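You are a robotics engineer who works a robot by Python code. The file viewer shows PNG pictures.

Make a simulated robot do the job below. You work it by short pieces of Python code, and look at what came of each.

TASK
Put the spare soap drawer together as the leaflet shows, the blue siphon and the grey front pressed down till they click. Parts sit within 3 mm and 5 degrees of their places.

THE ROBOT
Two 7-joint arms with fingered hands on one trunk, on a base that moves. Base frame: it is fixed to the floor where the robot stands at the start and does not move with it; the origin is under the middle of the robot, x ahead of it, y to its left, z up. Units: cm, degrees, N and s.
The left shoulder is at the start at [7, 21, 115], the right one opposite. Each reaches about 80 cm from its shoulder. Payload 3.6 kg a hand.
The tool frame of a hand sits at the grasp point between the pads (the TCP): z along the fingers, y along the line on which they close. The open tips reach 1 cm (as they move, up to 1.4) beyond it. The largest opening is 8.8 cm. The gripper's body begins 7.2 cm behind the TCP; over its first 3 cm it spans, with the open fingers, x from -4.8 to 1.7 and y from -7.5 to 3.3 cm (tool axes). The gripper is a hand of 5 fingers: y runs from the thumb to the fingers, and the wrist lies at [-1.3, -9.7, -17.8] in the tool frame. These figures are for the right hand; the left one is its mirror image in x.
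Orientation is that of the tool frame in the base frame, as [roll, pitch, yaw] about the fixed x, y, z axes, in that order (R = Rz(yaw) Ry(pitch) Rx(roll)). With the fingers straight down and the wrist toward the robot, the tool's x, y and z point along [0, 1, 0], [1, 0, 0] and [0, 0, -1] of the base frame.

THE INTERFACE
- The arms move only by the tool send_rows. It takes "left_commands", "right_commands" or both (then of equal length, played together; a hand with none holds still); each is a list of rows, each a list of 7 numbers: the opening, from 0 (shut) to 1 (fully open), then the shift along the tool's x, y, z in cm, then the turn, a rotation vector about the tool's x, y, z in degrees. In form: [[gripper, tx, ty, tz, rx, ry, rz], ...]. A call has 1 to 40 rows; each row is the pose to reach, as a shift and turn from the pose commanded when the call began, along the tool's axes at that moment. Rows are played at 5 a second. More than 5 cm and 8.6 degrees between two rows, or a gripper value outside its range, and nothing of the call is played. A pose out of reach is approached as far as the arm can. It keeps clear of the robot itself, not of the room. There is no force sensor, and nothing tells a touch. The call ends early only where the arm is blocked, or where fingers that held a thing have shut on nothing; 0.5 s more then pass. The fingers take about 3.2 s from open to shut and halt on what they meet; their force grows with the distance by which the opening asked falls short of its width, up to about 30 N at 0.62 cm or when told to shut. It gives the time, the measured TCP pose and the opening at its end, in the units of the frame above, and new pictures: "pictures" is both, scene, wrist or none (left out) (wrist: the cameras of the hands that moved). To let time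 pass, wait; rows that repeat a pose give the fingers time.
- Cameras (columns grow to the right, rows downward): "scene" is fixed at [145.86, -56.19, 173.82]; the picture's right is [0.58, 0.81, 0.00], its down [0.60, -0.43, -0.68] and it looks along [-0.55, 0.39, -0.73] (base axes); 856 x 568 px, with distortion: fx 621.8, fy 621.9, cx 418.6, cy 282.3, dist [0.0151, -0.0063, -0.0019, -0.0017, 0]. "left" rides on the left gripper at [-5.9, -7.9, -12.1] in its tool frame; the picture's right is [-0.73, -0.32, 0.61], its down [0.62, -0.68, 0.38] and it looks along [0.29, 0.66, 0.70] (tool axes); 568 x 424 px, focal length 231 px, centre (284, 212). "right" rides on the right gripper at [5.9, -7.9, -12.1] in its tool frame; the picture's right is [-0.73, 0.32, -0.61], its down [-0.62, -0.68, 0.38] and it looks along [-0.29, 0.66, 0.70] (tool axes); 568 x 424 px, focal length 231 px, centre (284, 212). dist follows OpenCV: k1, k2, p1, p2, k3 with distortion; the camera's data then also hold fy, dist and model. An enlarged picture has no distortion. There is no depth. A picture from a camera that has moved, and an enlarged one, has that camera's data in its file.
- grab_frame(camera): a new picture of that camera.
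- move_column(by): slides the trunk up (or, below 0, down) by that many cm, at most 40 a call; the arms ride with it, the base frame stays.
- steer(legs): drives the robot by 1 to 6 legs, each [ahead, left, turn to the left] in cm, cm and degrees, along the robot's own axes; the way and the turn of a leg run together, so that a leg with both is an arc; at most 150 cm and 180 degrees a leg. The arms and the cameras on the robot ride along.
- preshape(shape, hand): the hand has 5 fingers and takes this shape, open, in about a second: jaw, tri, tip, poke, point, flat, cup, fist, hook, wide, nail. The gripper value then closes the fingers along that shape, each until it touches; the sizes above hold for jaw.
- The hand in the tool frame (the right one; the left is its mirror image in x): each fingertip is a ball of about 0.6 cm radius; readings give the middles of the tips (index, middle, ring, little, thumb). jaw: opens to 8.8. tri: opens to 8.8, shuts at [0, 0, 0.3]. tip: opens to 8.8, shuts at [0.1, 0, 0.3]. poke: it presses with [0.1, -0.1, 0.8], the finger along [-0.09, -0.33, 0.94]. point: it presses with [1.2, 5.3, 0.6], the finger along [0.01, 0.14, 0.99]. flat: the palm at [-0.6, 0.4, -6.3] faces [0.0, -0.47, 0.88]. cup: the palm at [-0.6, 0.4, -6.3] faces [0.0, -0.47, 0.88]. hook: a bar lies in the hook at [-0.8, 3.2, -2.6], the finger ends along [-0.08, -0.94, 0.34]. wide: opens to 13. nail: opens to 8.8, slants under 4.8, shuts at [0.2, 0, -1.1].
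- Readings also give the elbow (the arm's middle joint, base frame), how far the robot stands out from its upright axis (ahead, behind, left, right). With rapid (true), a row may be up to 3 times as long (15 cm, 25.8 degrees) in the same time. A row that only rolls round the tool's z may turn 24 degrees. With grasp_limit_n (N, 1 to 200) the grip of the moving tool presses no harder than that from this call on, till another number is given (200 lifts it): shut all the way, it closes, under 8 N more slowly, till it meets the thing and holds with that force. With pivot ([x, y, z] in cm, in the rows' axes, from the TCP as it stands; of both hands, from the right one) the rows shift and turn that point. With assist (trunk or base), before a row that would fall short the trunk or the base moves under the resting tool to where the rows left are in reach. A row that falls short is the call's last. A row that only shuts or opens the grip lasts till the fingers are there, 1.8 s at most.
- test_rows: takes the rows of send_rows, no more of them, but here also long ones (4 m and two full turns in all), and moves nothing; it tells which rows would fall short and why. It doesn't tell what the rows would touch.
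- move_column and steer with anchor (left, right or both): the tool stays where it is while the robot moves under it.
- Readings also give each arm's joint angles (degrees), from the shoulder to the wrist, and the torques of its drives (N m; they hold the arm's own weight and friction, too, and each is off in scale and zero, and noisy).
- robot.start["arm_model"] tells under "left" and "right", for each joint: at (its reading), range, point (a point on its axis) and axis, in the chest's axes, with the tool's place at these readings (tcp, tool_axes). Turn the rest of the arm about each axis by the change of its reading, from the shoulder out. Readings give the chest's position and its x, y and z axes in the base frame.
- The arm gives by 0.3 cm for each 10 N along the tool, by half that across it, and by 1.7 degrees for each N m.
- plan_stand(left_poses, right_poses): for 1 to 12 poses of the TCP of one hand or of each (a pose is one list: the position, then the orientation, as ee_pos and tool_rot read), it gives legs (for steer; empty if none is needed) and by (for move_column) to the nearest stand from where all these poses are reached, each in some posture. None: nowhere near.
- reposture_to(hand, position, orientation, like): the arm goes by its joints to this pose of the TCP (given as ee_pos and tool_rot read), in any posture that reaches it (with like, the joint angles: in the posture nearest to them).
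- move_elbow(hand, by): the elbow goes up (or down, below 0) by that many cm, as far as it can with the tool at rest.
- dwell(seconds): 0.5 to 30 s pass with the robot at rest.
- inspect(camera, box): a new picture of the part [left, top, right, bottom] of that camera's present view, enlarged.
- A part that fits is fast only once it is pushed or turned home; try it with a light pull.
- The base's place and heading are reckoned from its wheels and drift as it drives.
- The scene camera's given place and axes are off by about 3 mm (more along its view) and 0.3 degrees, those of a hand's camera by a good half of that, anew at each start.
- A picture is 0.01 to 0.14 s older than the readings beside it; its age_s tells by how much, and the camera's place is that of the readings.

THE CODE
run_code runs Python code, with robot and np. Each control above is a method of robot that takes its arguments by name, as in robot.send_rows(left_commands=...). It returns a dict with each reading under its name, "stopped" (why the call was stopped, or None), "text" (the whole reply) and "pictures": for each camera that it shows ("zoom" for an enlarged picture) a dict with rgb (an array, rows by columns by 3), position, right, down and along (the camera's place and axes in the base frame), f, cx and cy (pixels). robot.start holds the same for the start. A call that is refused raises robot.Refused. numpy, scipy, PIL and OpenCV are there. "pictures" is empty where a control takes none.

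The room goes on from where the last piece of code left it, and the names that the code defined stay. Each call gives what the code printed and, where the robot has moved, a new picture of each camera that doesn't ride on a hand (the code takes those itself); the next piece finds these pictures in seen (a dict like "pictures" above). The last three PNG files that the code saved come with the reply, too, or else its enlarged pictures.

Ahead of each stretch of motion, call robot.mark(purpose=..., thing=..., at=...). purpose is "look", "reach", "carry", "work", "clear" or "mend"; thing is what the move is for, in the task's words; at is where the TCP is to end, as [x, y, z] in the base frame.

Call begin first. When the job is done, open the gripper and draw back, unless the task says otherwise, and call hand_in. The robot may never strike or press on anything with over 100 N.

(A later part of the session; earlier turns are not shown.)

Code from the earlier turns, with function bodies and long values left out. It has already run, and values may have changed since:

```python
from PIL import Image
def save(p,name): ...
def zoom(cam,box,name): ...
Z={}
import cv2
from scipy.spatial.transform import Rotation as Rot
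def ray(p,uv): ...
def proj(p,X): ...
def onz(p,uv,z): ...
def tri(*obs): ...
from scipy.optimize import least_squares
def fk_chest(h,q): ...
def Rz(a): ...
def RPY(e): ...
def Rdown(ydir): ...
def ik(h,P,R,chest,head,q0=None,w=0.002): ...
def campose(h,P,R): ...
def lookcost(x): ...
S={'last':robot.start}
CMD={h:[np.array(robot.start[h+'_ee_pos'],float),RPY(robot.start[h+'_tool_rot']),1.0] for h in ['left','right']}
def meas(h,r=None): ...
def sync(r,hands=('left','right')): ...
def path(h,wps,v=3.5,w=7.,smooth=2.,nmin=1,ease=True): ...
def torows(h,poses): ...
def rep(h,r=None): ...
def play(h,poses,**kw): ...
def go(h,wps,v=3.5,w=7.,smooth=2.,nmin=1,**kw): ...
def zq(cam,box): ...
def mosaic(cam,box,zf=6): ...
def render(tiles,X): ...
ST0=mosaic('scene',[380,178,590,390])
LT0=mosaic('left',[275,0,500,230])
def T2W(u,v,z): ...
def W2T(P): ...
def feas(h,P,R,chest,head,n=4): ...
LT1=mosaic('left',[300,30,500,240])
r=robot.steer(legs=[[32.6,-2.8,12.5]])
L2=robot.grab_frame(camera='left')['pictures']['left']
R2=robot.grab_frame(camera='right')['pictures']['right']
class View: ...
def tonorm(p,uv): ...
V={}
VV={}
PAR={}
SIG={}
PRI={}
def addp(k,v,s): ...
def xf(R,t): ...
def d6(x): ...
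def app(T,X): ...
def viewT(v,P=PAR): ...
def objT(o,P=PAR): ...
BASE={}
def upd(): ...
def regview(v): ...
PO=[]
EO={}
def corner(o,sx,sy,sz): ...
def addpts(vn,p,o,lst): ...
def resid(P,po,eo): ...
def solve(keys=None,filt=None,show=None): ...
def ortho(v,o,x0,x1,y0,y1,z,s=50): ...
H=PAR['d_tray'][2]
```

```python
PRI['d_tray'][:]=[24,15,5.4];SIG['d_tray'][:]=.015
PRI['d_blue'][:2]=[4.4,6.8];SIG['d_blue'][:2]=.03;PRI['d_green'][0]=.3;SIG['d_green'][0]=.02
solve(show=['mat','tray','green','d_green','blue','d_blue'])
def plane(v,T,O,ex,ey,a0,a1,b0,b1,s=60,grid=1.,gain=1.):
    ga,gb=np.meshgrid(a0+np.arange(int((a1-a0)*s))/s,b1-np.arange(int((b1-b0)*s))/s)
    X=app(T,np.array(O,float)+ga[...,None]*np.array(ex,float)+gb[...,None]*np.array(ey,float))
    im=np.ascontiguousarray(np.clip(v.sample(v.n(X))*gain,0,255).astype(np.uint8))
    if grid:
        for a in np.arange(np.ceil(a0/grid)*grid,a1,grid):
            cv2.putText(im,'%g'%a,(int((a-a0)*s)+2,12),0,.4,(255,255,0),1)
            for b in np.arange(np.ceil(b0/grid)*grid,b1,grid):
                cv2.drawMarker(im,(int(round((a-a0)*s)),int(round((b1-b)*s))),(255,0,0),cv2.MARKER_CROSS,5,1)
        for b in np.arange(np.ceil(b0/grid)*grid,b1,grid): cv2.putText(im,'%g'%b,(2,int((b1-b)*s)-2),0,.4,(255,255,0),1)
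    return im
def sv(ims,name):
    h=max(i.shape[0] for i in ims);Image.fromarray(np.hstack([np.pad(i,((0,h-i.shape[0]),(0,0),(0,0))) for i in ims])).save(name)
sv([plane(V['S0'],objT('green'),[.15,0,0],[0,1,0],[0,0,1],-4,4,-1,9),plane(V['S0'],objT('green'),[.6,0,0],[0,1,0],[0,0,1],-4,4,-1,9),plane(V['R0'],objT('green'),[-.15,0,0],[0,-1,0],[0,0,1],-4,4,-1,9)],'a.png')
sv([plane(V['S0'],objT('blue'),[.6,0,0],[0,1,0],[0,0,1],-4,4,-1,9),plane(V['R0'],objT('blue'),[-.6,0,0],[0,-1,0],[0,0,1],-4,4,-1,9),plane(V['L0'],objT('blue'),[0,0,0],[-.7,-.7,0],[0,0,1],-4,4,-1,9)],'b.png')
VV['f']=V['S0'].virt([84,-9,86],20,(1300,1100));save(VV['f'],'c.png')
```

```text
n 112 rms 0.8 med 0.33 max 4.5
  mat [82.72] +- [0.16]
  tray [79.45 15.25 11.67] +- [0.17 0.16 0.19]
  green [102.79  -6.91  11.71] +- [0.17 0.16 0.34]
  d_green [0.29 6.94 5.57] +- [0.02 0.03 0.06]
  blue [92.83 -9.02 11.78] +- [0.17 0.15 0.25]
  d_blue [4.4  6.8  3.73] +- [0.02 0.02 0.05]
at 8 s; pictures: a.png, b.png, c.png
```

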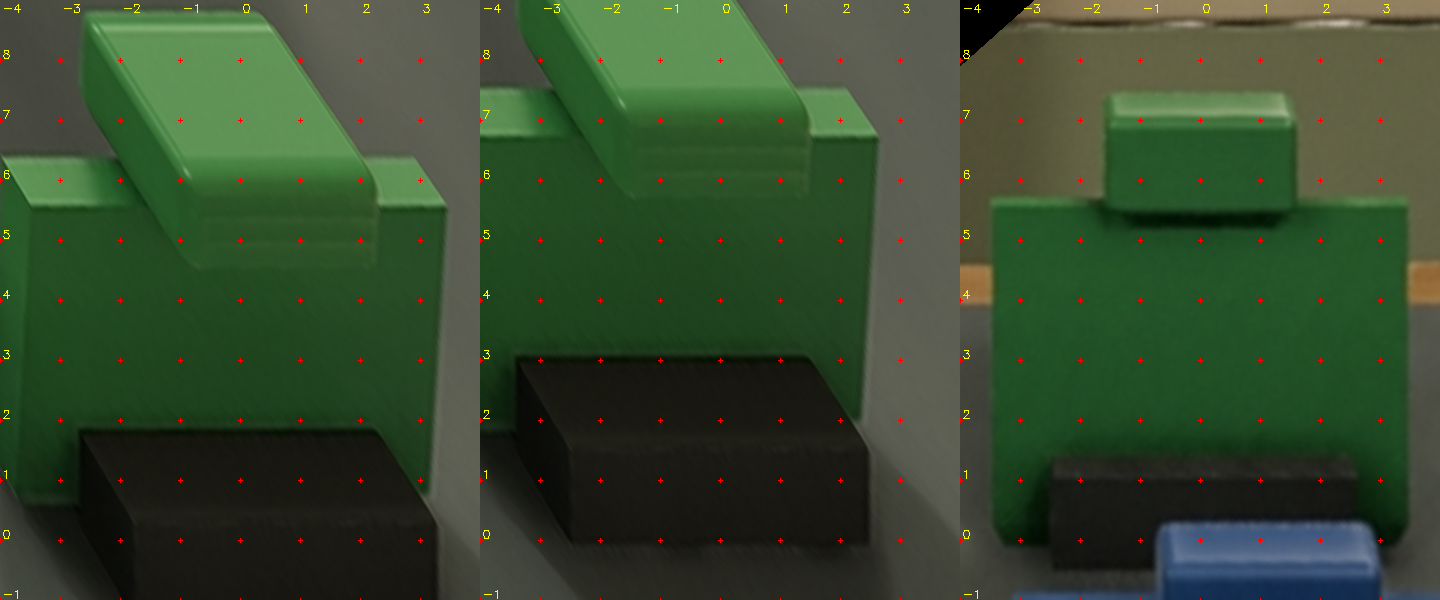

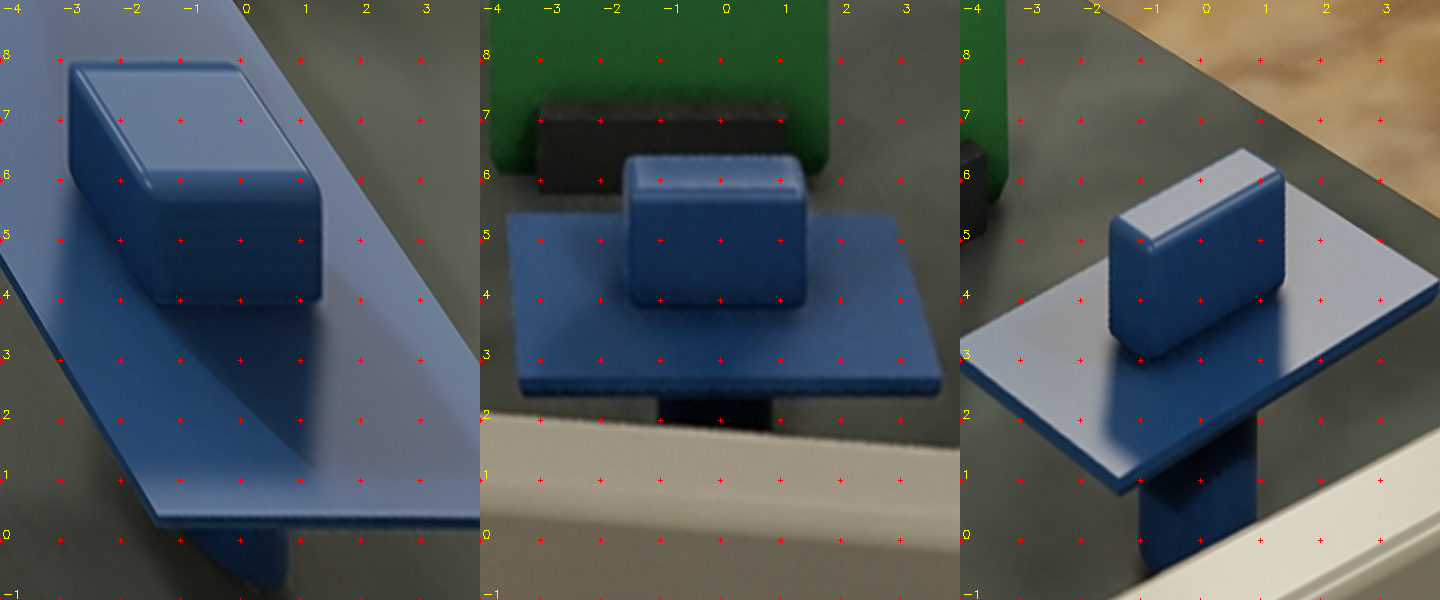

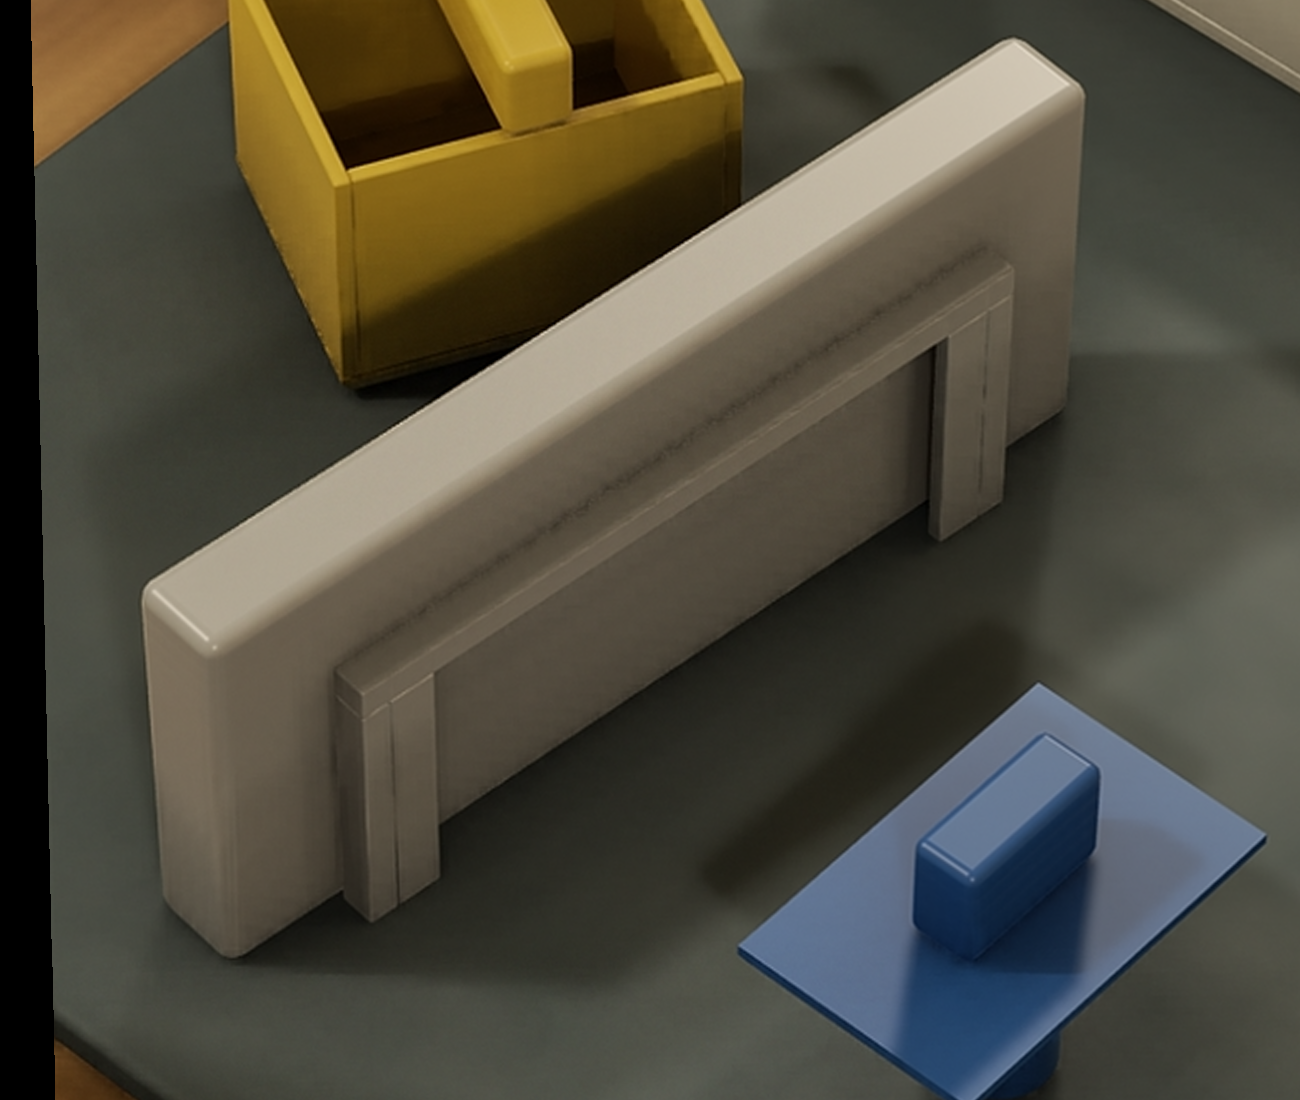

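```python
TH=11.7
robot.mark(purpose='reach',thing='green flap of the soap drawer',at=[102.8,-6.9,89.3])
r=robot.preshape(shape='tri',hand='right');S['last']=r;rep('right')
G=app(objT('green'),[0,0,6.6])
ps=path('right',[(G+[-1,0,12],Rdown(TH),.5),(G+[0,0,3.5],Rdown(TH),.38)],smooth=4)
t=robot.test_rows(right_commands=torows('right',ps))['text'];print(t,len(ps))
if t.startswith('every'):
    r=play('right',ps,pictures='wrist');save(r['pictures']['right'],'a.png')
    zoom('scene',[430,270,610,390],'b.png')
```

```text
right t 8.4 stop None pos [85.71, -9.86, 120.54] rot [169.4, 22.2, 70.5] w 8.65 cmd [ 85.67  -9.87 120.62] 
  q [145.8, 22.7, -141.6, 118.0, -95.7, 81.0, -80.8] tau [9.83, -1.02, 3.52, -3.41, -0.32, 0.39, 0.13] 
  tips [[0.71, 4.94, 0.21], [-0.71, 5.03, 0.28], [-2.08, -0.56, -4.33], [-3.04, -0.8, -4.58], [-0.05, -4.95, 0.17]] chest [33.12, 1.05, 128.05]
every row is in reach
right fingertips at the last pose, as now bent (base frame): [[107.5, -5.3, 92.6], [107.9, -6.6, 92.5], [102.8, -9.1, 97.2], [102.7, -10.0, 97.5], [97.9, -8.0, 92.7]] 12
right t 12.2 stop None pos [102.92, -6.98, 92.66] rot [-179.9, 0.2, 101.7] w 3.22 cmd [102.79  -6.91  92.82] 
  q [87.7, 33.2, -121.8, 69.2, -118.3, 33.0, -116.8] tau [14.87, 1.0, 4.92, -0.86, -0.08, -0.18, 0.08] 
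  tips [[0.71, 2.16, 0.49], [-0.67, 2.17, 0.26], [-2.07, -0.6, -4.61], [-3.12, -0.63, -5.16], [0.0, -2.25, 0.19]] chest [33.1, 1.02, 127.94]
at 12 s; pictures: scene, a.png, b.png
```

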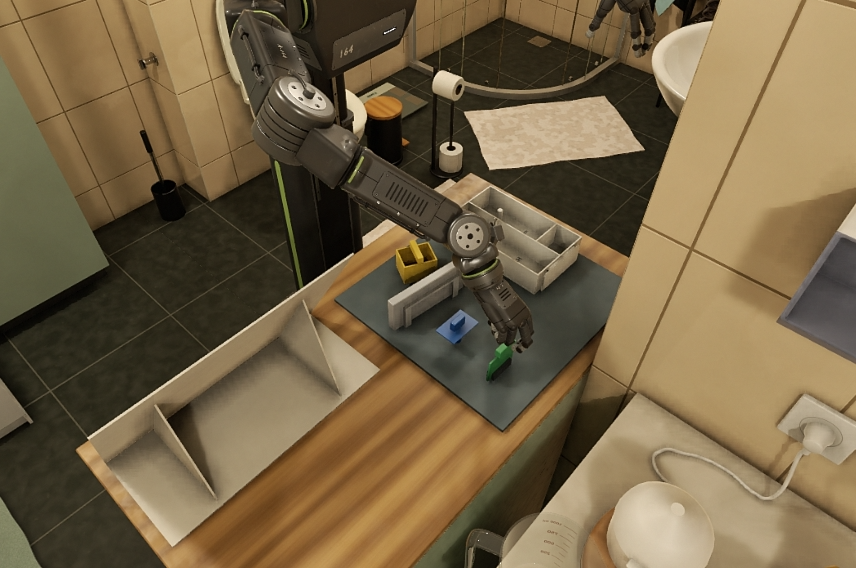

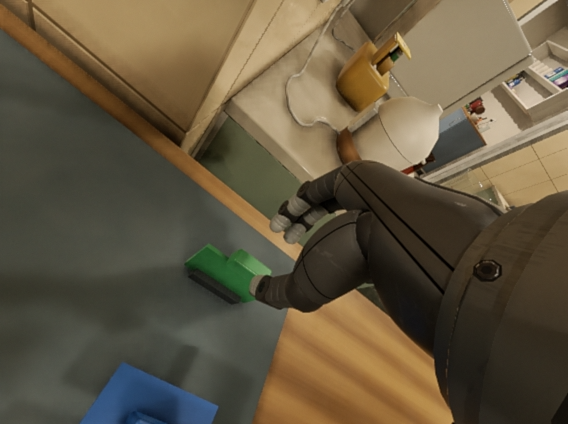

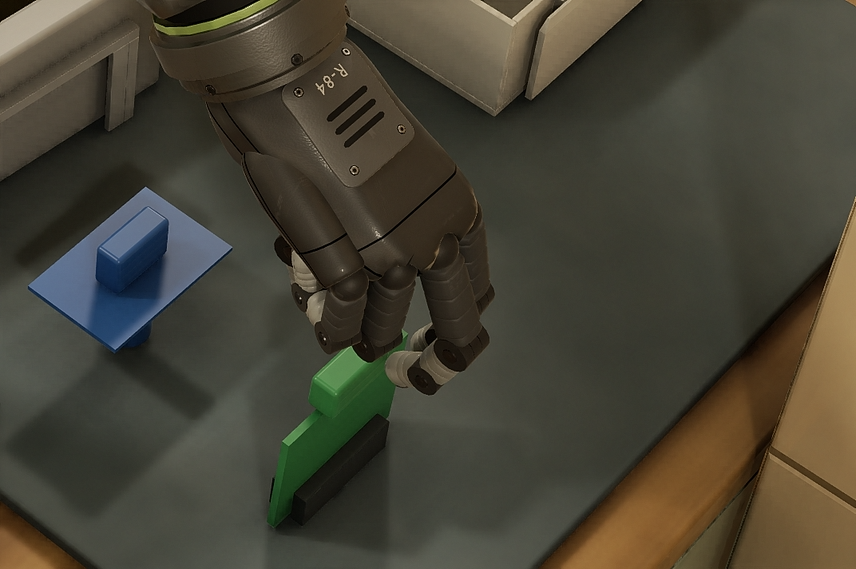

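```python
def snap(name,cam,pts,pad=10):
    p=robot.grab_frame(camera=cam)['pictures'][cam];uv=proj(p,np.array(pts));Hh,Wd=p['rgb'].shape[:2]
    ok=((np.array(pts)-p['position'])@p['along'])>1;uv=uv[ok]
    box=[max(0,uv[:,0].min()-pad),max(0,uv[:,1].min()-pad),min(Wd,uv[:,0].max()+pad),min(Hh,uv[:,1].max()+pad)]
    big=(box[2]-box[0])*(box[3]-box[1])>35000 and cam!='scene'
    return regview(View(name,cam,0 if cam=='scene' else 1,mosaic(cam,box,4 if big else 6)))
def bbox(o,m=0):
    d=PAR['d_'+KIND(o)];return app(objT(o),[[sx*(d[0]/2+m),sy*(d[1]/2+m),z] for sx in(-1,1) for sy in(-1,1) for z in(0,d[2]+2)])
KIND=lambda o:o.split('.')[0]
def boxedges(x0,x1,y0,y1,z0,z1):
    E=[]
    for y in(y0,y1):
        for z in(z0,z1):E.append([[x0,y,z],[x1,y,z]])
    for x in(x0,x1):
        for z in(z0,z1):E.append([[x,y0,z],[x,y1,z]])
        for y in(y0,y1):E.append([[x,y,z0],[x,y,z1]])
    return E
def circ(x,y,z,r,n=20): return [[[x+r*np.cos(a),y+r*np.sin(a),z] for a in(2*np.pi*i/n,2*np.pi*(i+1)/n)] for i in range(n)]
def wire(o):
    k=KIND(o);a,b,h=PAR['d_'+k]*[.5,.5,1]
    if k=='tray': return boxedges(-a,a,-b,b,0,h)+boxedges(-11.7,11.7,-7.2,-.15,h,h)+boxedges(-11.7,5.8,.15,7.2,h,h)+boxedges(6.1,11.7,.15,7.2,h,h)+circ(-6,3.675,4,.45)+boxedges(-4.35,-3.65,-7.2,-6.7,h,h)+boxedges(-4.35,-3.65,-.65,-.15,h,h)
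    if k=='green': return boxedges(-a,a,-b,b,0,h)+boxedges(-.6,.6,-1.6,1.6,h,h+1.6)
    if k=='blue': return boxedges(-a,a,-b,b,h-.25,h)+boxedges(-.6,.6,-1.5,1.5,h,h+2)+circ(0,0,0,.95)
    if k=='yellow': return boxedges(-a,a,-b,b,0,h)+boxedges(-a,a,-.6,.6,h,h+1.5)
    if k=='front': return FRONTW()
def show(v,C,span,objs,name=None,size=(900,800),up=(0,0,1),tips=None,gain=1.):
    p=v.virt(C,span,size,up);im=np.ascontiguousarray(np.clip(p['rgb']*float(gain),0,255).astype(np.uint8));ov=im.copy()
    for o in objs:
        for e in wire(o):
            uv=np.clip(proj(p,app(objT(o),e))*16,-1e6,1e6).round().astype(int);cv2.line(ov,tuple(map(int,uv[0])),tuple(map(int,uv[1])),(255,0,0) if KIND(o)!='tray' else (0,200,255),1,cv2.LINE_AA,4)
    if tips:
        P,R=meas(tips)
        for t in S['last'][tips+'_fingertips']:
            X=P+R@t;u=proj(p,X)[0];cv2.circle(ov,(int(u[0]),int(u[1])),int(.6*p['f']/np.linalg.norm(X-v.P)),(255,255,0),1,cv2.LINE_AA)
    im=(im*.45+ov*.55).astype(np.uint8);p['ov']=im
    if name: Image.fromarray(im).save(name)
    return p
snap('R3','right',np.r_[bbox('green'),bbox('blue')],25);snap('S3','scene',bbox('green'),20)
VV['a']=show(V['R3'],G+[0,0,-1],14,['green'],'a.png',tips='right',size=(1000,1000))
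VV['b']=show(V['R3'],app(objT('blue'),[1,0,4]),10,['blue'],'b.png',up=(1,0,0))
VV['c']=show(V['S3'],G,14,['green'],'c.png',tips='right')
```

```text
at 12 s; pictures: a.png, b.png, c.png
```

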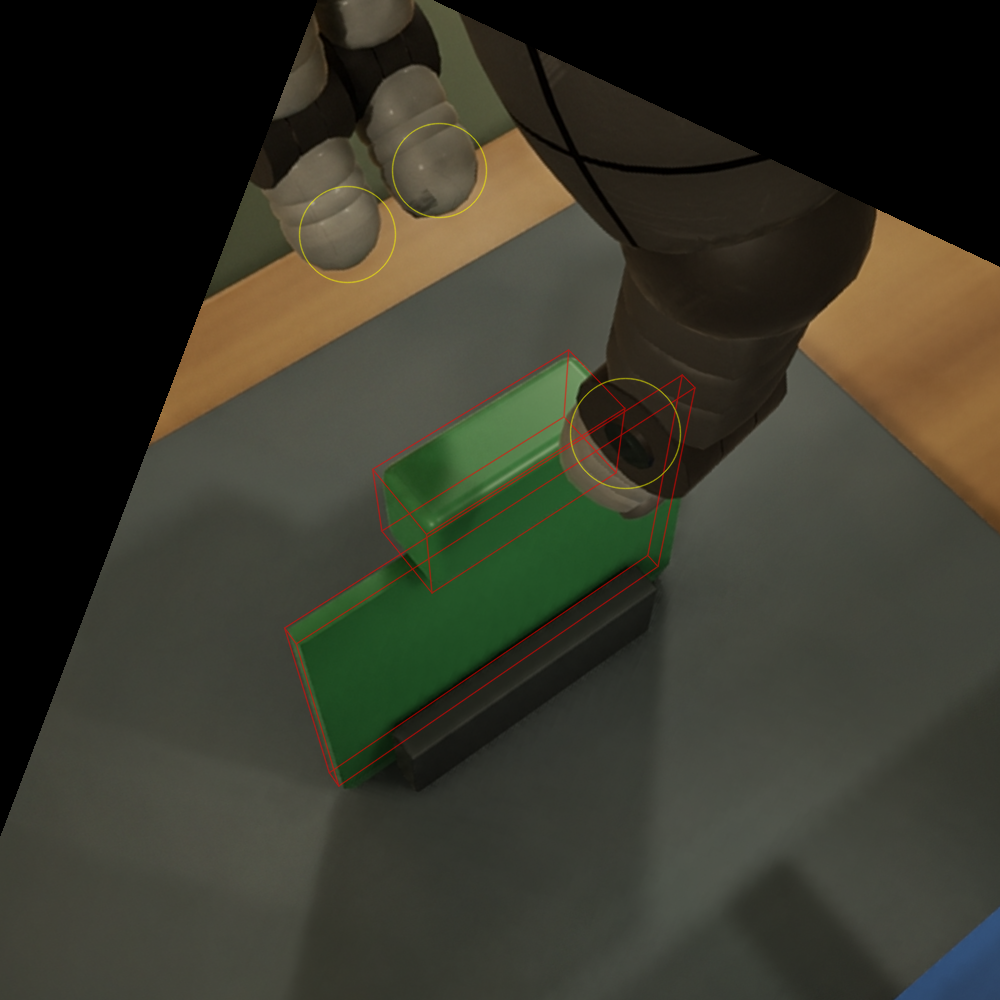

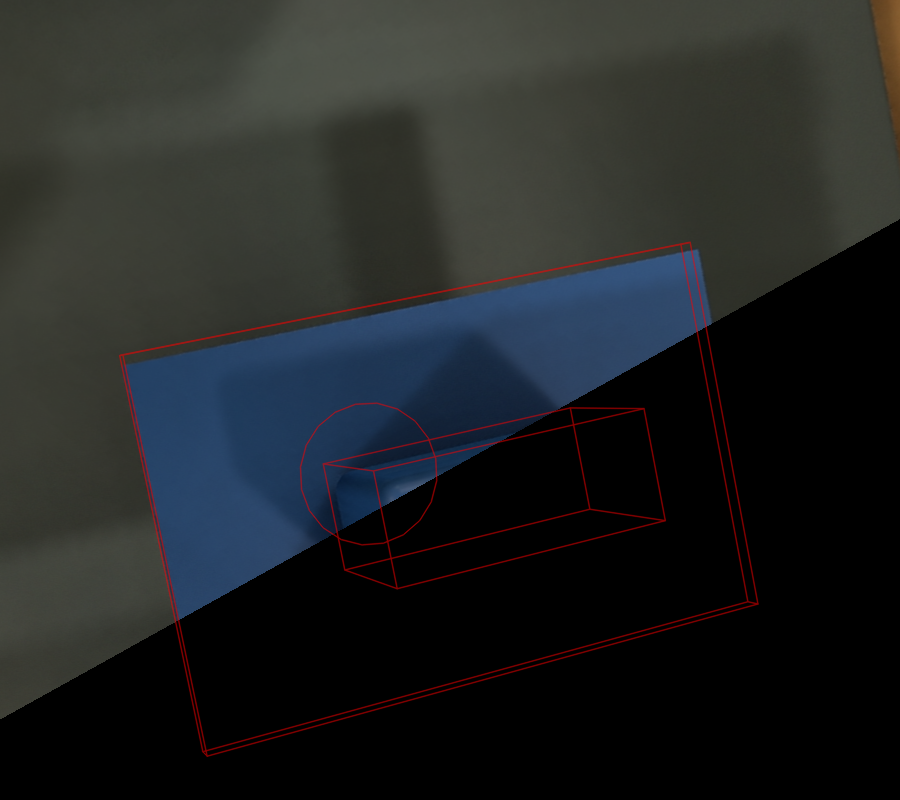

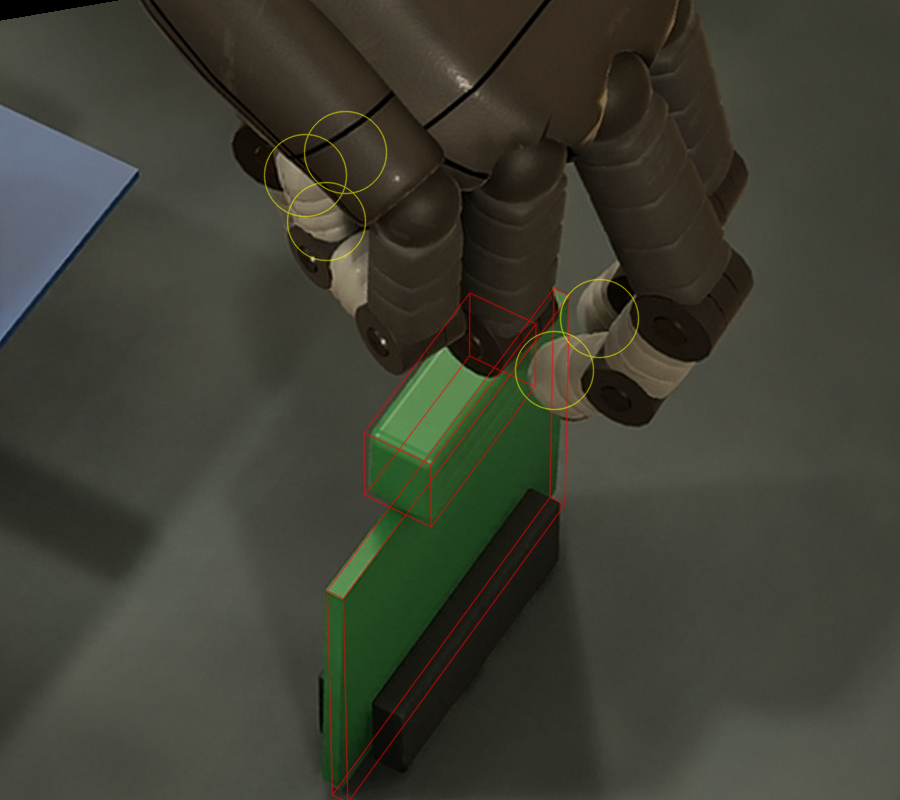

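```python
from scipy.ndimage import gaussian_filter1d
def free6(o,T=None,s=(.5,.5,.5,4,4,4)):
    BASE[o]=objT(o) if T is None else T;addp(o,[0]*6,s)
def chan(k,c):
    R,G_,B=c[...,0],c[...,1],c[...,2];m=R+G_+B+30
    return {'green':lambda:(G_-R)/m*1.0,'blue':lambda:(B-R)/m,'yellow':lambda:((R+G_)/2-B)/m-.12}[k]()
def profiles(v,A,B,rng_cm,step=.35,m=.25):
    Ln=np.linalg.norm(B-A);n=max(2,int((Ln-2*m)/step));t=np.linspace(m,Ln-m,n)/Ln
    X=A+t[:,None]*(B-A);dep=((X-v.P)@v.R)[:,2]
    if dep.min()<2: return None
    xy=v.n(X);d=xy[-1]-xy[0];ll=np.linalg.norm(d);d/=ll;nn=np.array([-d[1],d[0]]);f=max(p['f'] for p in v.tiles)
    if ll*f<8: return None
    k=int(max(4,rng_cm/dep.mean()*f))+4;o=np.arange(-k,k+1)/f
    g=xy[:,None,None]+o[None,None,:,None]*nn+(np.arange(-2,3)/f*1.3)[None,:,None,None]*d
    c=v.sample(g.reshape(n*5,len(o),2)).reshape(n,5,len(o),3);ok=(c.sum(-1)>0).all((1,2))
    return xy,nn,o,c.mean(1),ok,f,X
def peak(g):
    i=int(np.argmax(g[4:-4]))+4;den=g[i-1]-2*g[i]+g[i+1]
    if g[i]<g[i-1] or g[i]<g[i+1] or den==0: return None
    return i,i+.5*(g[i-1]-g[i+1])/den
def sil(vn,o,rng_cm=.25):
    v=V[vn];k=KIND(o);T=objT(o);cl=app(np.linalg.inv(T),v.P);out=[]
    def lohi(P):
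        a,b,h=P['d_'+k]*[.5,.5,1];return np.array([[-a,-b,{'green':0,'blue':h-.25,'yellow':.3}[k]],[a,b,h]])
    Lh=lohi(PAR);segs=[]
    for ax in range(3):
        i,j=[a for a in range(3) if a!=ax]
        for si in(0,1):
            for sj in(0,1):
                fi=(cl[i]-Lh[si,i])*(2*si-1)>0;fj=(cl[j]-Lh[sj,j])*(2*sj-1)>0
                if fi==fj or (k=='yellow' and ax!=2 and sj==0): continue
                def f(P,ax=ax,i=i,j=j,si=si,sj=sj):
                    L_=lohi(P);E=L_.copy();E[:,i]=L_[si,i];E[:,j]=L_[sj,j];return E
                segs.append((f,Lh.mean(0)))
    if k=='blue':
        a=np.array([-cl[1],cl[0],0]);a/=np.linalg.norm(a)
        for s in(-1,1): segs.append((lambda P,a=a*s:np.array([a*P['r_blue'][0],a*P['r_blue'][0]+[0,0,3.4]]),np.array([0,0,1.7])))
    for f,cen in segs:
        A,B=app(T,f(PAR));pr=profiles(v,A,B,rng_cm,m=.4 if k=='green' else .25)
        if pr is None: continue
        xy,nn,off,c,ok,ff,X=pr;sgn=np.sign((v.n(app(T,cen))-xy[0])@nn);pts=[]
        for x,ci,okk in zip(xy,c,ok):
            if not okk: continue
            ci=gaussian_filter1d(ci,.8,axis=0);ch=chan(k,ci);pk=peak(np.gradient(ch)*sgn)
            if pk is None: continue
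            i=pk[0];ii,io=i+int(4*sgn),i-int(4*sgn)
            if not(ch[ii]>.08 and ch[io]<.045): continue
            dv=ci[ii]-ci[io];al=((ci[i-4:i+5]-ci[io])@dv/(dv@dv)).clip(0,1);e=i+sgn*(4.5-al.sum())
            pts.append(x+nn*np.interp(e,np.arange(len(off)),off))
        if len(pts)>=2: out.append((vn,o,f,np.array(pts),1.5/ff))
    EO[(vn,o)]=out;return sum(len(e[3]) for e in out)
def trayedges(vn,o='tray',rng_cm=.15):
    v=V[vn];T=objT(o);out=[];h=5.4;E=[]
    for y in(-7.35,0,7.35):
        for s in(-1,1):E.append(([-11.6,y+s*.15,h],[11.6,y+s*.15,h],[0,-s,0]))
    for x,y0 in((-11.85,-7.1),(11.85,-7.1),(5.95,.3)):
        for s in(-1,1):E.append(([x+s*.15,y0,h],[x+s*.15,7.1,h],[-s,0,0]))
    for A,B,b in E:
        AB=np.array([A,B],float);Aw,Bw=app(T,AB);dd=((np.array([Aw,Bw])-v.P)@v.R)[:,2]
        if dd.max()<5: continue
        if dd.min()<4:
            M=Aw+(Bw-Aw)*(4-dd[0])/(dd[1]-dd[0]);Aw,Bw=(M,Bw) if dd[0]<4 else (Aw,M)
        pr=profiles(v,Aw,Bw,rng_cm,step=.9)
        if pr is None: continue
        xy,nn,off,c,ok,ff,X=pr;sgn=np.sign((v.n(X[0]+T[:3,:3]@b*.1)-xy[0])@nn);pts=[]
        for x,ci,okk in zip(xy,c,ok):
            if not okk: continue
            l=gaussian_filter1d(ci.mean(1),.9);g=np.gradient(l)*sgn;pk=peak(g)
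            if pk is None or g[pk[0]]<4 or l[pk[0]+int(2*sgn)]<120: continue
            pts.append(x+nn*np.interp(pk[1],np.arange(len(off)),off))
        if len(pts)>=3: out.append((vn,o,lambda P,AB=AB:AB,np.array(pts),1.5/ff))
    EO[(vn,o)]=out;return sum(len(e[3]) for e in out)
addp('r_blue',[.95],.1)
free6('green',s=[.5,.5,.02,.2,3,3]);free6('blue',s=[.5,.5,.02,.5,.5,3])
addpts('R3',VV['b'],'blue',[((1,1,1),(125,365)),((1,-1,1),(698,249))]);addpts('R3',VV['a'],'green',[((1,1,1),(287,626)),((-1,1,1),(300,640))])
solve(show=[''])
for it in range(2):
    print([(vn,o,sil(vn,o,.2)) for vn in ['S0','L0','L1','R0','R2','R3'] for o in ['green','blue','yellow']],[(vn,trayedges(vn)) for vn in ['S0','L0','L1','R0','L2']])
    solve(show=None if it else [''])
```

```text
n 120 rms 0.8 med 0.32 max 4.5
[('S0', 'green', 34), ('S0', 'blue', 50), ('S0', 'yellow', 36), ('L0', 'green', 36), ('L0', 'blue', 30), ('L0', 'yellow', 45), ('L1', 'green', 34), ('L1', 'blue', 7), ('L1', 'yellow', 46), ('R0', 'green', 39), ('R0', 'blue', 45), ('R0', 'yellow', 49), ('R2', 'green', 37), ('R2', 'blue', 56), ('R2', 'yellow', 0), ('R3', 'green', 25), ('R3', 'blue', 26), ('R3', 'yellow', 0)] [('S0', 222), ('L0', 221), ('L1', 221), ('R0', 104), ('L2', 130)]
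n 1613 rms 0.61 med 0.21 max 6.5
[('S0', 'green', 34), ('S0', 'blue', 49), ('S0', 'yellow', 35), ('L0', 'green', 37), ('L0', 'blue', 37), ('L0', 'yellow', 44), ('L1', 'green', 31), ('L1', 'blue', 7), ('L1', 'yellow', 47), ('R0', 'green', 37), ('R0', 'blue', 44), ('R0', 'yellow', 49), ('R2', 'green', 35), ('R2', 'blue', 56), ('R2', 'yellow', 0), ('R3', 'green', 22), ('R3', 'blue', 26), ('R3', 'yellow', 0)] [('S0', 222), ('L0', 220), ('L1', 221), ('R0', 104), ('L2', 130)]
n 1607 rms 0.57 med 0.21 max 5.9
  cam_scene [-0.11  0.02 -0.14  0.23 -0.16 -0.43] +- [0.2  0.17 0.12 0.07 0.08 0.09]
  cam_left [ 0.12  0.05  0.26  0.03 -0.07 -0.01] +- [0.09 0.1  0.1  0.09 0.09 0.09]
  cam_right [-0.02  0.05  0.05 -0.03  0.01 -0.05] +- [0.08 0.1  0.09 0.1  0.09 0.09]
  odo [ 0.46 -0.01 -0.02  0.02  0.04  0.5 ] +- [0.11 0.18 0.04 0.06 0.05 0.09]
  mat [82.79] +- [0.04]
  tray [79.5  15.14 11.68] +- [0.11 0.1  0.11]
  d_tray [23.99 15.    5.39] +- [0.01 0.01 0.01]
  green [-0.17  0.01  0.    0.08  1.83 -0.13] +- [0.12 0.1  0.02 0.13 0.17 0.18]
  d_green [0.29 6.9  5.49] +- [0.01 0.02 0.03]
  blue [ 0.04  0.01 -0.   -0.   -0.48  0.17] +- [0.11 0.1  0.02 0.15 0.2  0.13]
  d_blue [4.36 6.76 3.79] +- [0.01 0.01 0.04]
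  yellow [ 74.53  -5.35 -15.69] +- [0.11 0.1  0.17]
  d_yellow [5.4  6.87 4.89] +- [0.02 0.01 0.02]
  r_blue [0.96] +- [0.01]
at 12 s; pictures: none, as the robot has not moved
```

```python
def fix(h,P,R):
    """command that makes the measured pose come out at P,R"""
    Pm,Rm=meas(h);return np.array(P)+CMD[h][0]-Pm, R@Rm.T@CMD[h][1]
G=app(objT('green'),[0,0,3.3]);G[2]=PAR['mat'][0]+6.6;print(G)
robot.mark(purpose='reach',thing='green flap of the soap drawer',at=G.tolist())
P,R=fix('right',G,Rdown(TH));R=Rdown(TH)
ps=path('right',[(P,R,.28)],v=1.2)+[(P,R,0.)]
r=play('right',ps,grasp_limit_n=15)
snap('R4','right',bbox('green'),25)
VV['a']=show(V['R4'],G+[0,0,-2],12,['green'],'a.png',tips='right',size=(1000,1000))
```

```text
[102.73  -6.92  89.39]
right t 15.3 stop None pos [102.76, -6.83, 89.45] rot [-179.9, 0.1, 101.7] w 0.46 cmd [102.6   -6.84  89.54] 
  q [83.4, 31.1, -121.7, 64.9, -120.8, 30.2, -115.1] tau [14.23, 1.38, 4.71, -1.62, -0.11, -0.13, 0.06] 
  tips [[0.52, 0.73, 0.43], [-0.9, 0.62, 0.27], [-2.09, -0.6, -5.04], [-2.96, -0.67, -5.62], [0.01, -1.2, 0.29]] chest [33.09, 1.03, 127.94]
at 15 s; pictures: scene, a.png
```

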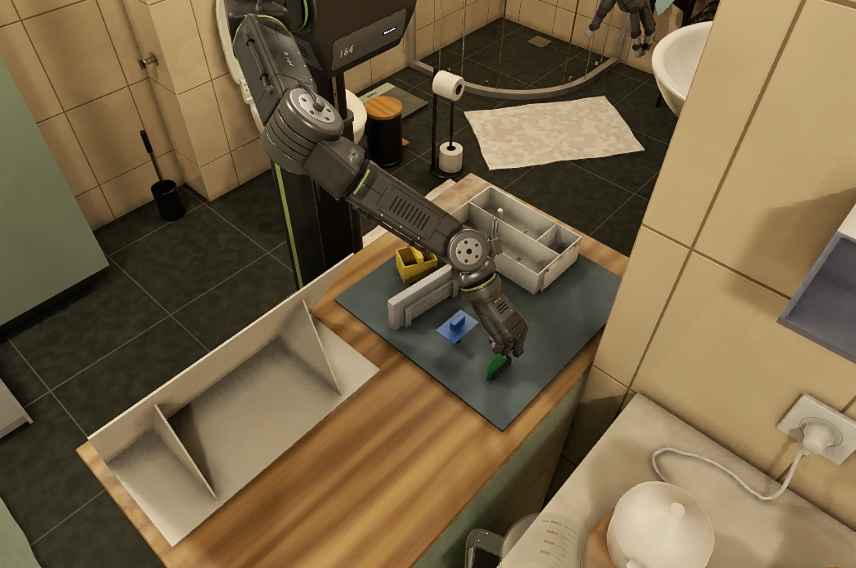

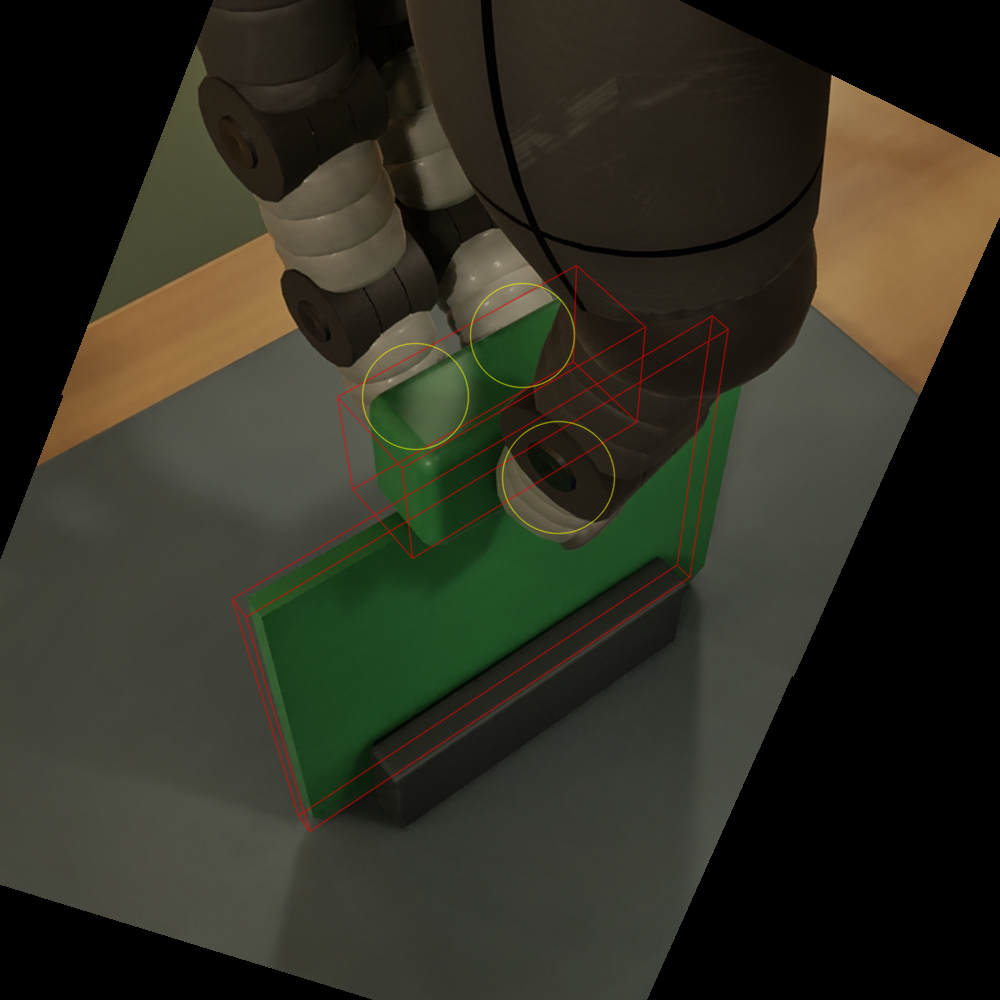

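```python
P,R,_=CMD['right']
SL=app(objT('tray'),[-4,-3.675,5.4+.8+6.66])
robot.mark(purpose='carry',thing='green flap of the soap drawer',at=app(objT('tray'),[-4,-3.675,7]).tolist())
ps=path('right',[(P+[0,0,2.2],R,0.)],v=.8)
old=CMD['right'];CMD['right']=list(ps[-1])
ps+=path('right',[(P+[0,0,7],R,0.),((P+SL)/2*[1,1,0]+[1,1,99],R,0.),(SL+[0,0,2.5],R,0.),(SL,R,0.)],v=3.,smooth=3)[1:]
CMD['right']=old
t=robot.test_rows(right_commands=torows('right',ps))['text'];print(t,len(ps))
def Ttool(h): P,R=meas(h);return xf(R,P)
INH=np.linalg.inv(Ttool('right'))@objT('green')
if t.startswith('every'):
    r=play('right',ps)
    free6('green.1',Ttool('right')@INH)
    snap('R5','right',np.r_[bbox('green.1'),bbox('tray')],15);snap('S5','scene',np.r_[bbox('green.1'),bbox('tray')],5)
    VV['a']=show(V['R5'],SL+[0,0,-5],16,['green.1','tray'],'a.png',size=(1000,1000))
    VV['b']=show(V['S5'],SL+[0,0,-5],16,['green.1','tray'],'b.png',size=(1000,1000))
```

```text
every row is in reach
right fingertips at the last pose, as now bent (base frame): [[76.9, 11.4, 95.2], [77.2, 10.0, 95.3], [76.2, 8.5, 100.7], [76.3, 7.6, 101.2], [75.2, 10.4, 95.3]] 20
right t 20.6 stop None pos [76.37, 10.56, 95.69] rot [-179.9, 0.2, 101.7] w 0.4 cmd [76.32 10.73 95.65] 
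  q [97.4, 12.0, -126.2, 115.4, -136.9, 71.4, -57.5] tau [12.53, 1.24, 5.11, 0.55, -0.29, 0.16, 0.02] 
  tips [[0.79, 0.73, 0.3], [-0.7, 0.7, 0.31], [-2.12, -0.4, -5.52], [-3.11, -0.56, -5.88], [0.07, -1.17, 0.34]] chest [33.1, 1.12, 128.11]
at 21 s; pictures: scene, a.png, b.png
```

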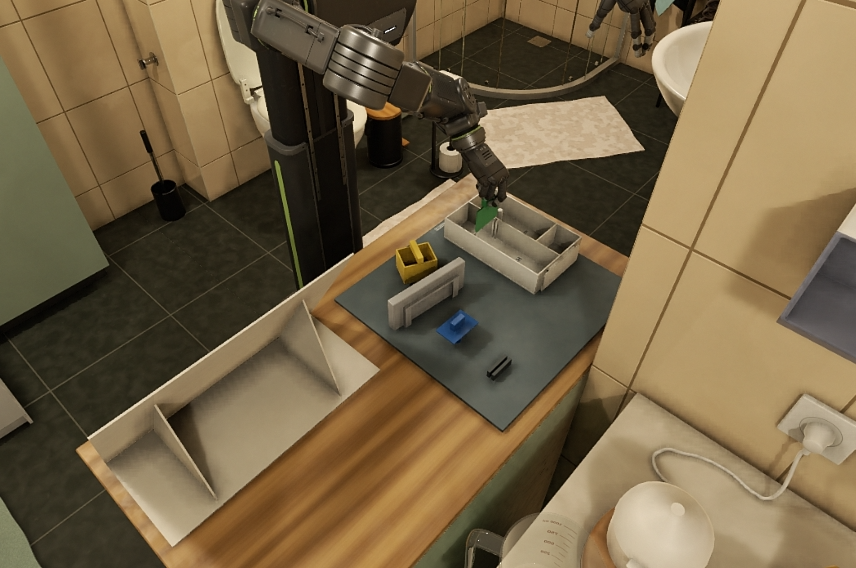

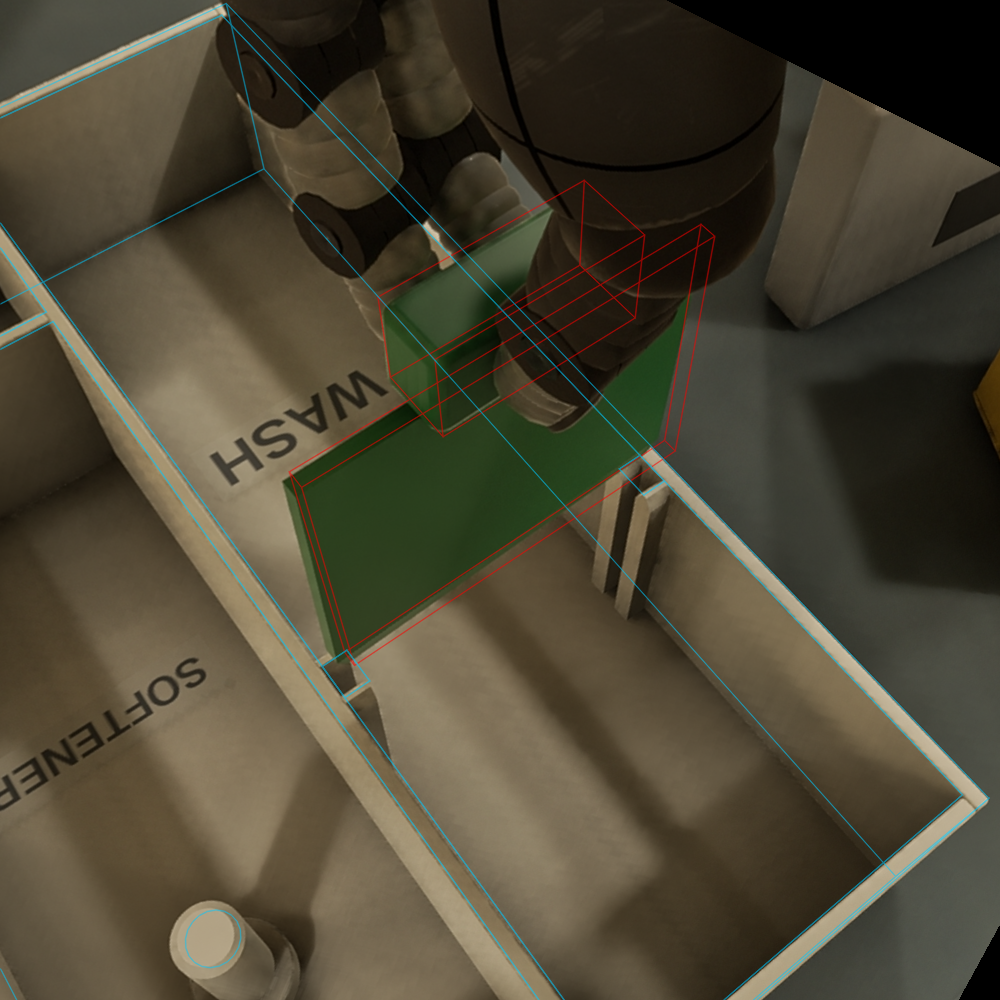

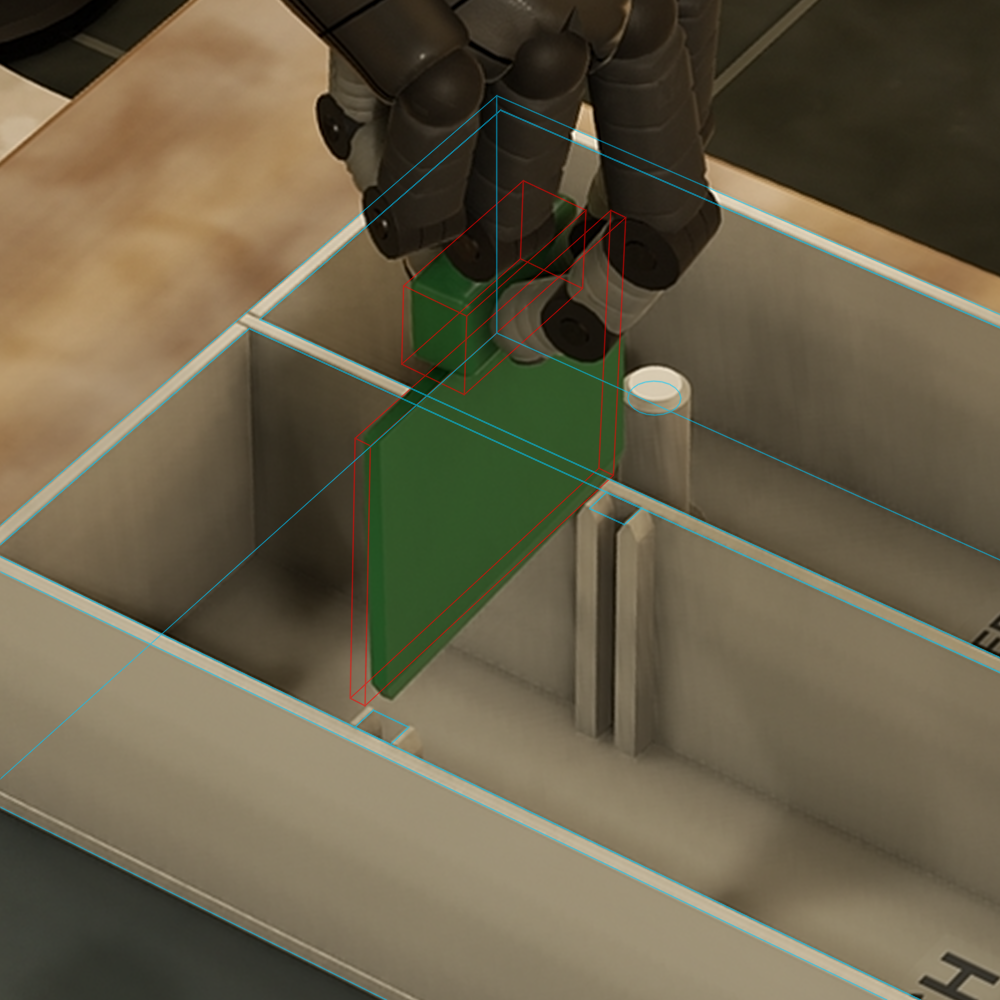

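```python
print(trayedges('R5',rng_cm=.15),trayedges('S5'))
solve(show=['cam_right','mat','tray','odo'])
def rel(o,tr='tray'):
    T=np.linalg.inv(objT(tr))@objT(o);print(o,'in tray: pos',T[:3,3],'rpy',Rot.from_matrix(T[:3,:3]).as_euler('xyz',degrees=True));return T
def fitheld(o,vns,tr='tray',rngs=(.5,.3,.12)):
    for rg in rngs:
        n=[sil(vn,o,rg) for vn in vns]+([trayedges(vn,tr,.12) for vn in vns] if tr else [])
        solve(keys=[o]+['v_'+vn for vn in vns if 'v_'+vn in PAR],filt=lambda e:e[0] in vns,show=[o] if rg==rngs[-1] else [''])
    print(n)
    if tr: return rel(o,tr)
fitheld('green.1',['R5','S5'])
VV['a']=show(V['R5'],SL+[0,0,-5],12,['green.1','tray'],'a.png',size=(900,900))
VV['b']=show(V['S5'],SL+[0,0,-5],12,['green.1','tray'],'b.png',size=(900,900))
```

```text
169 196
n 1972 rms 0.53 med 0.2 max 5.9
  cam_right [-0.02  0.09  0.09 -0.05  0.02 -0.06] +- [0.07 0.09 0.08 0.08 0.08 0.08]
  odo [ 0.49 -0.02 -0.02  0.03  0.02  0.5 ] +- [0.11 0.16 0.04 0.06 0.05 0.08]
  mat [82.79] +- [0.04]
  tray [79.48 15.1  11.68] +- [0.11 0.09 0.09]
n 431 rms 0.55 med 0.16 max 6.7
n 428 rms 0.57 med 0.16 max 6.1
n 427 rms 0.36 med 0.16 max 2.6
  green.1 [ 0.15  0.17  0.08  0.64 -2.34  1.75] +- [0.01 0.02 0.02 0.35 0.17 0.18]
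[26, 40, 166, 195]
green.1 in tray: pos [-3.97 -3.73  6.25] rpy [ 0.64 -0.52  1.63]
at 21 s; pictures: a.png, b.png
```

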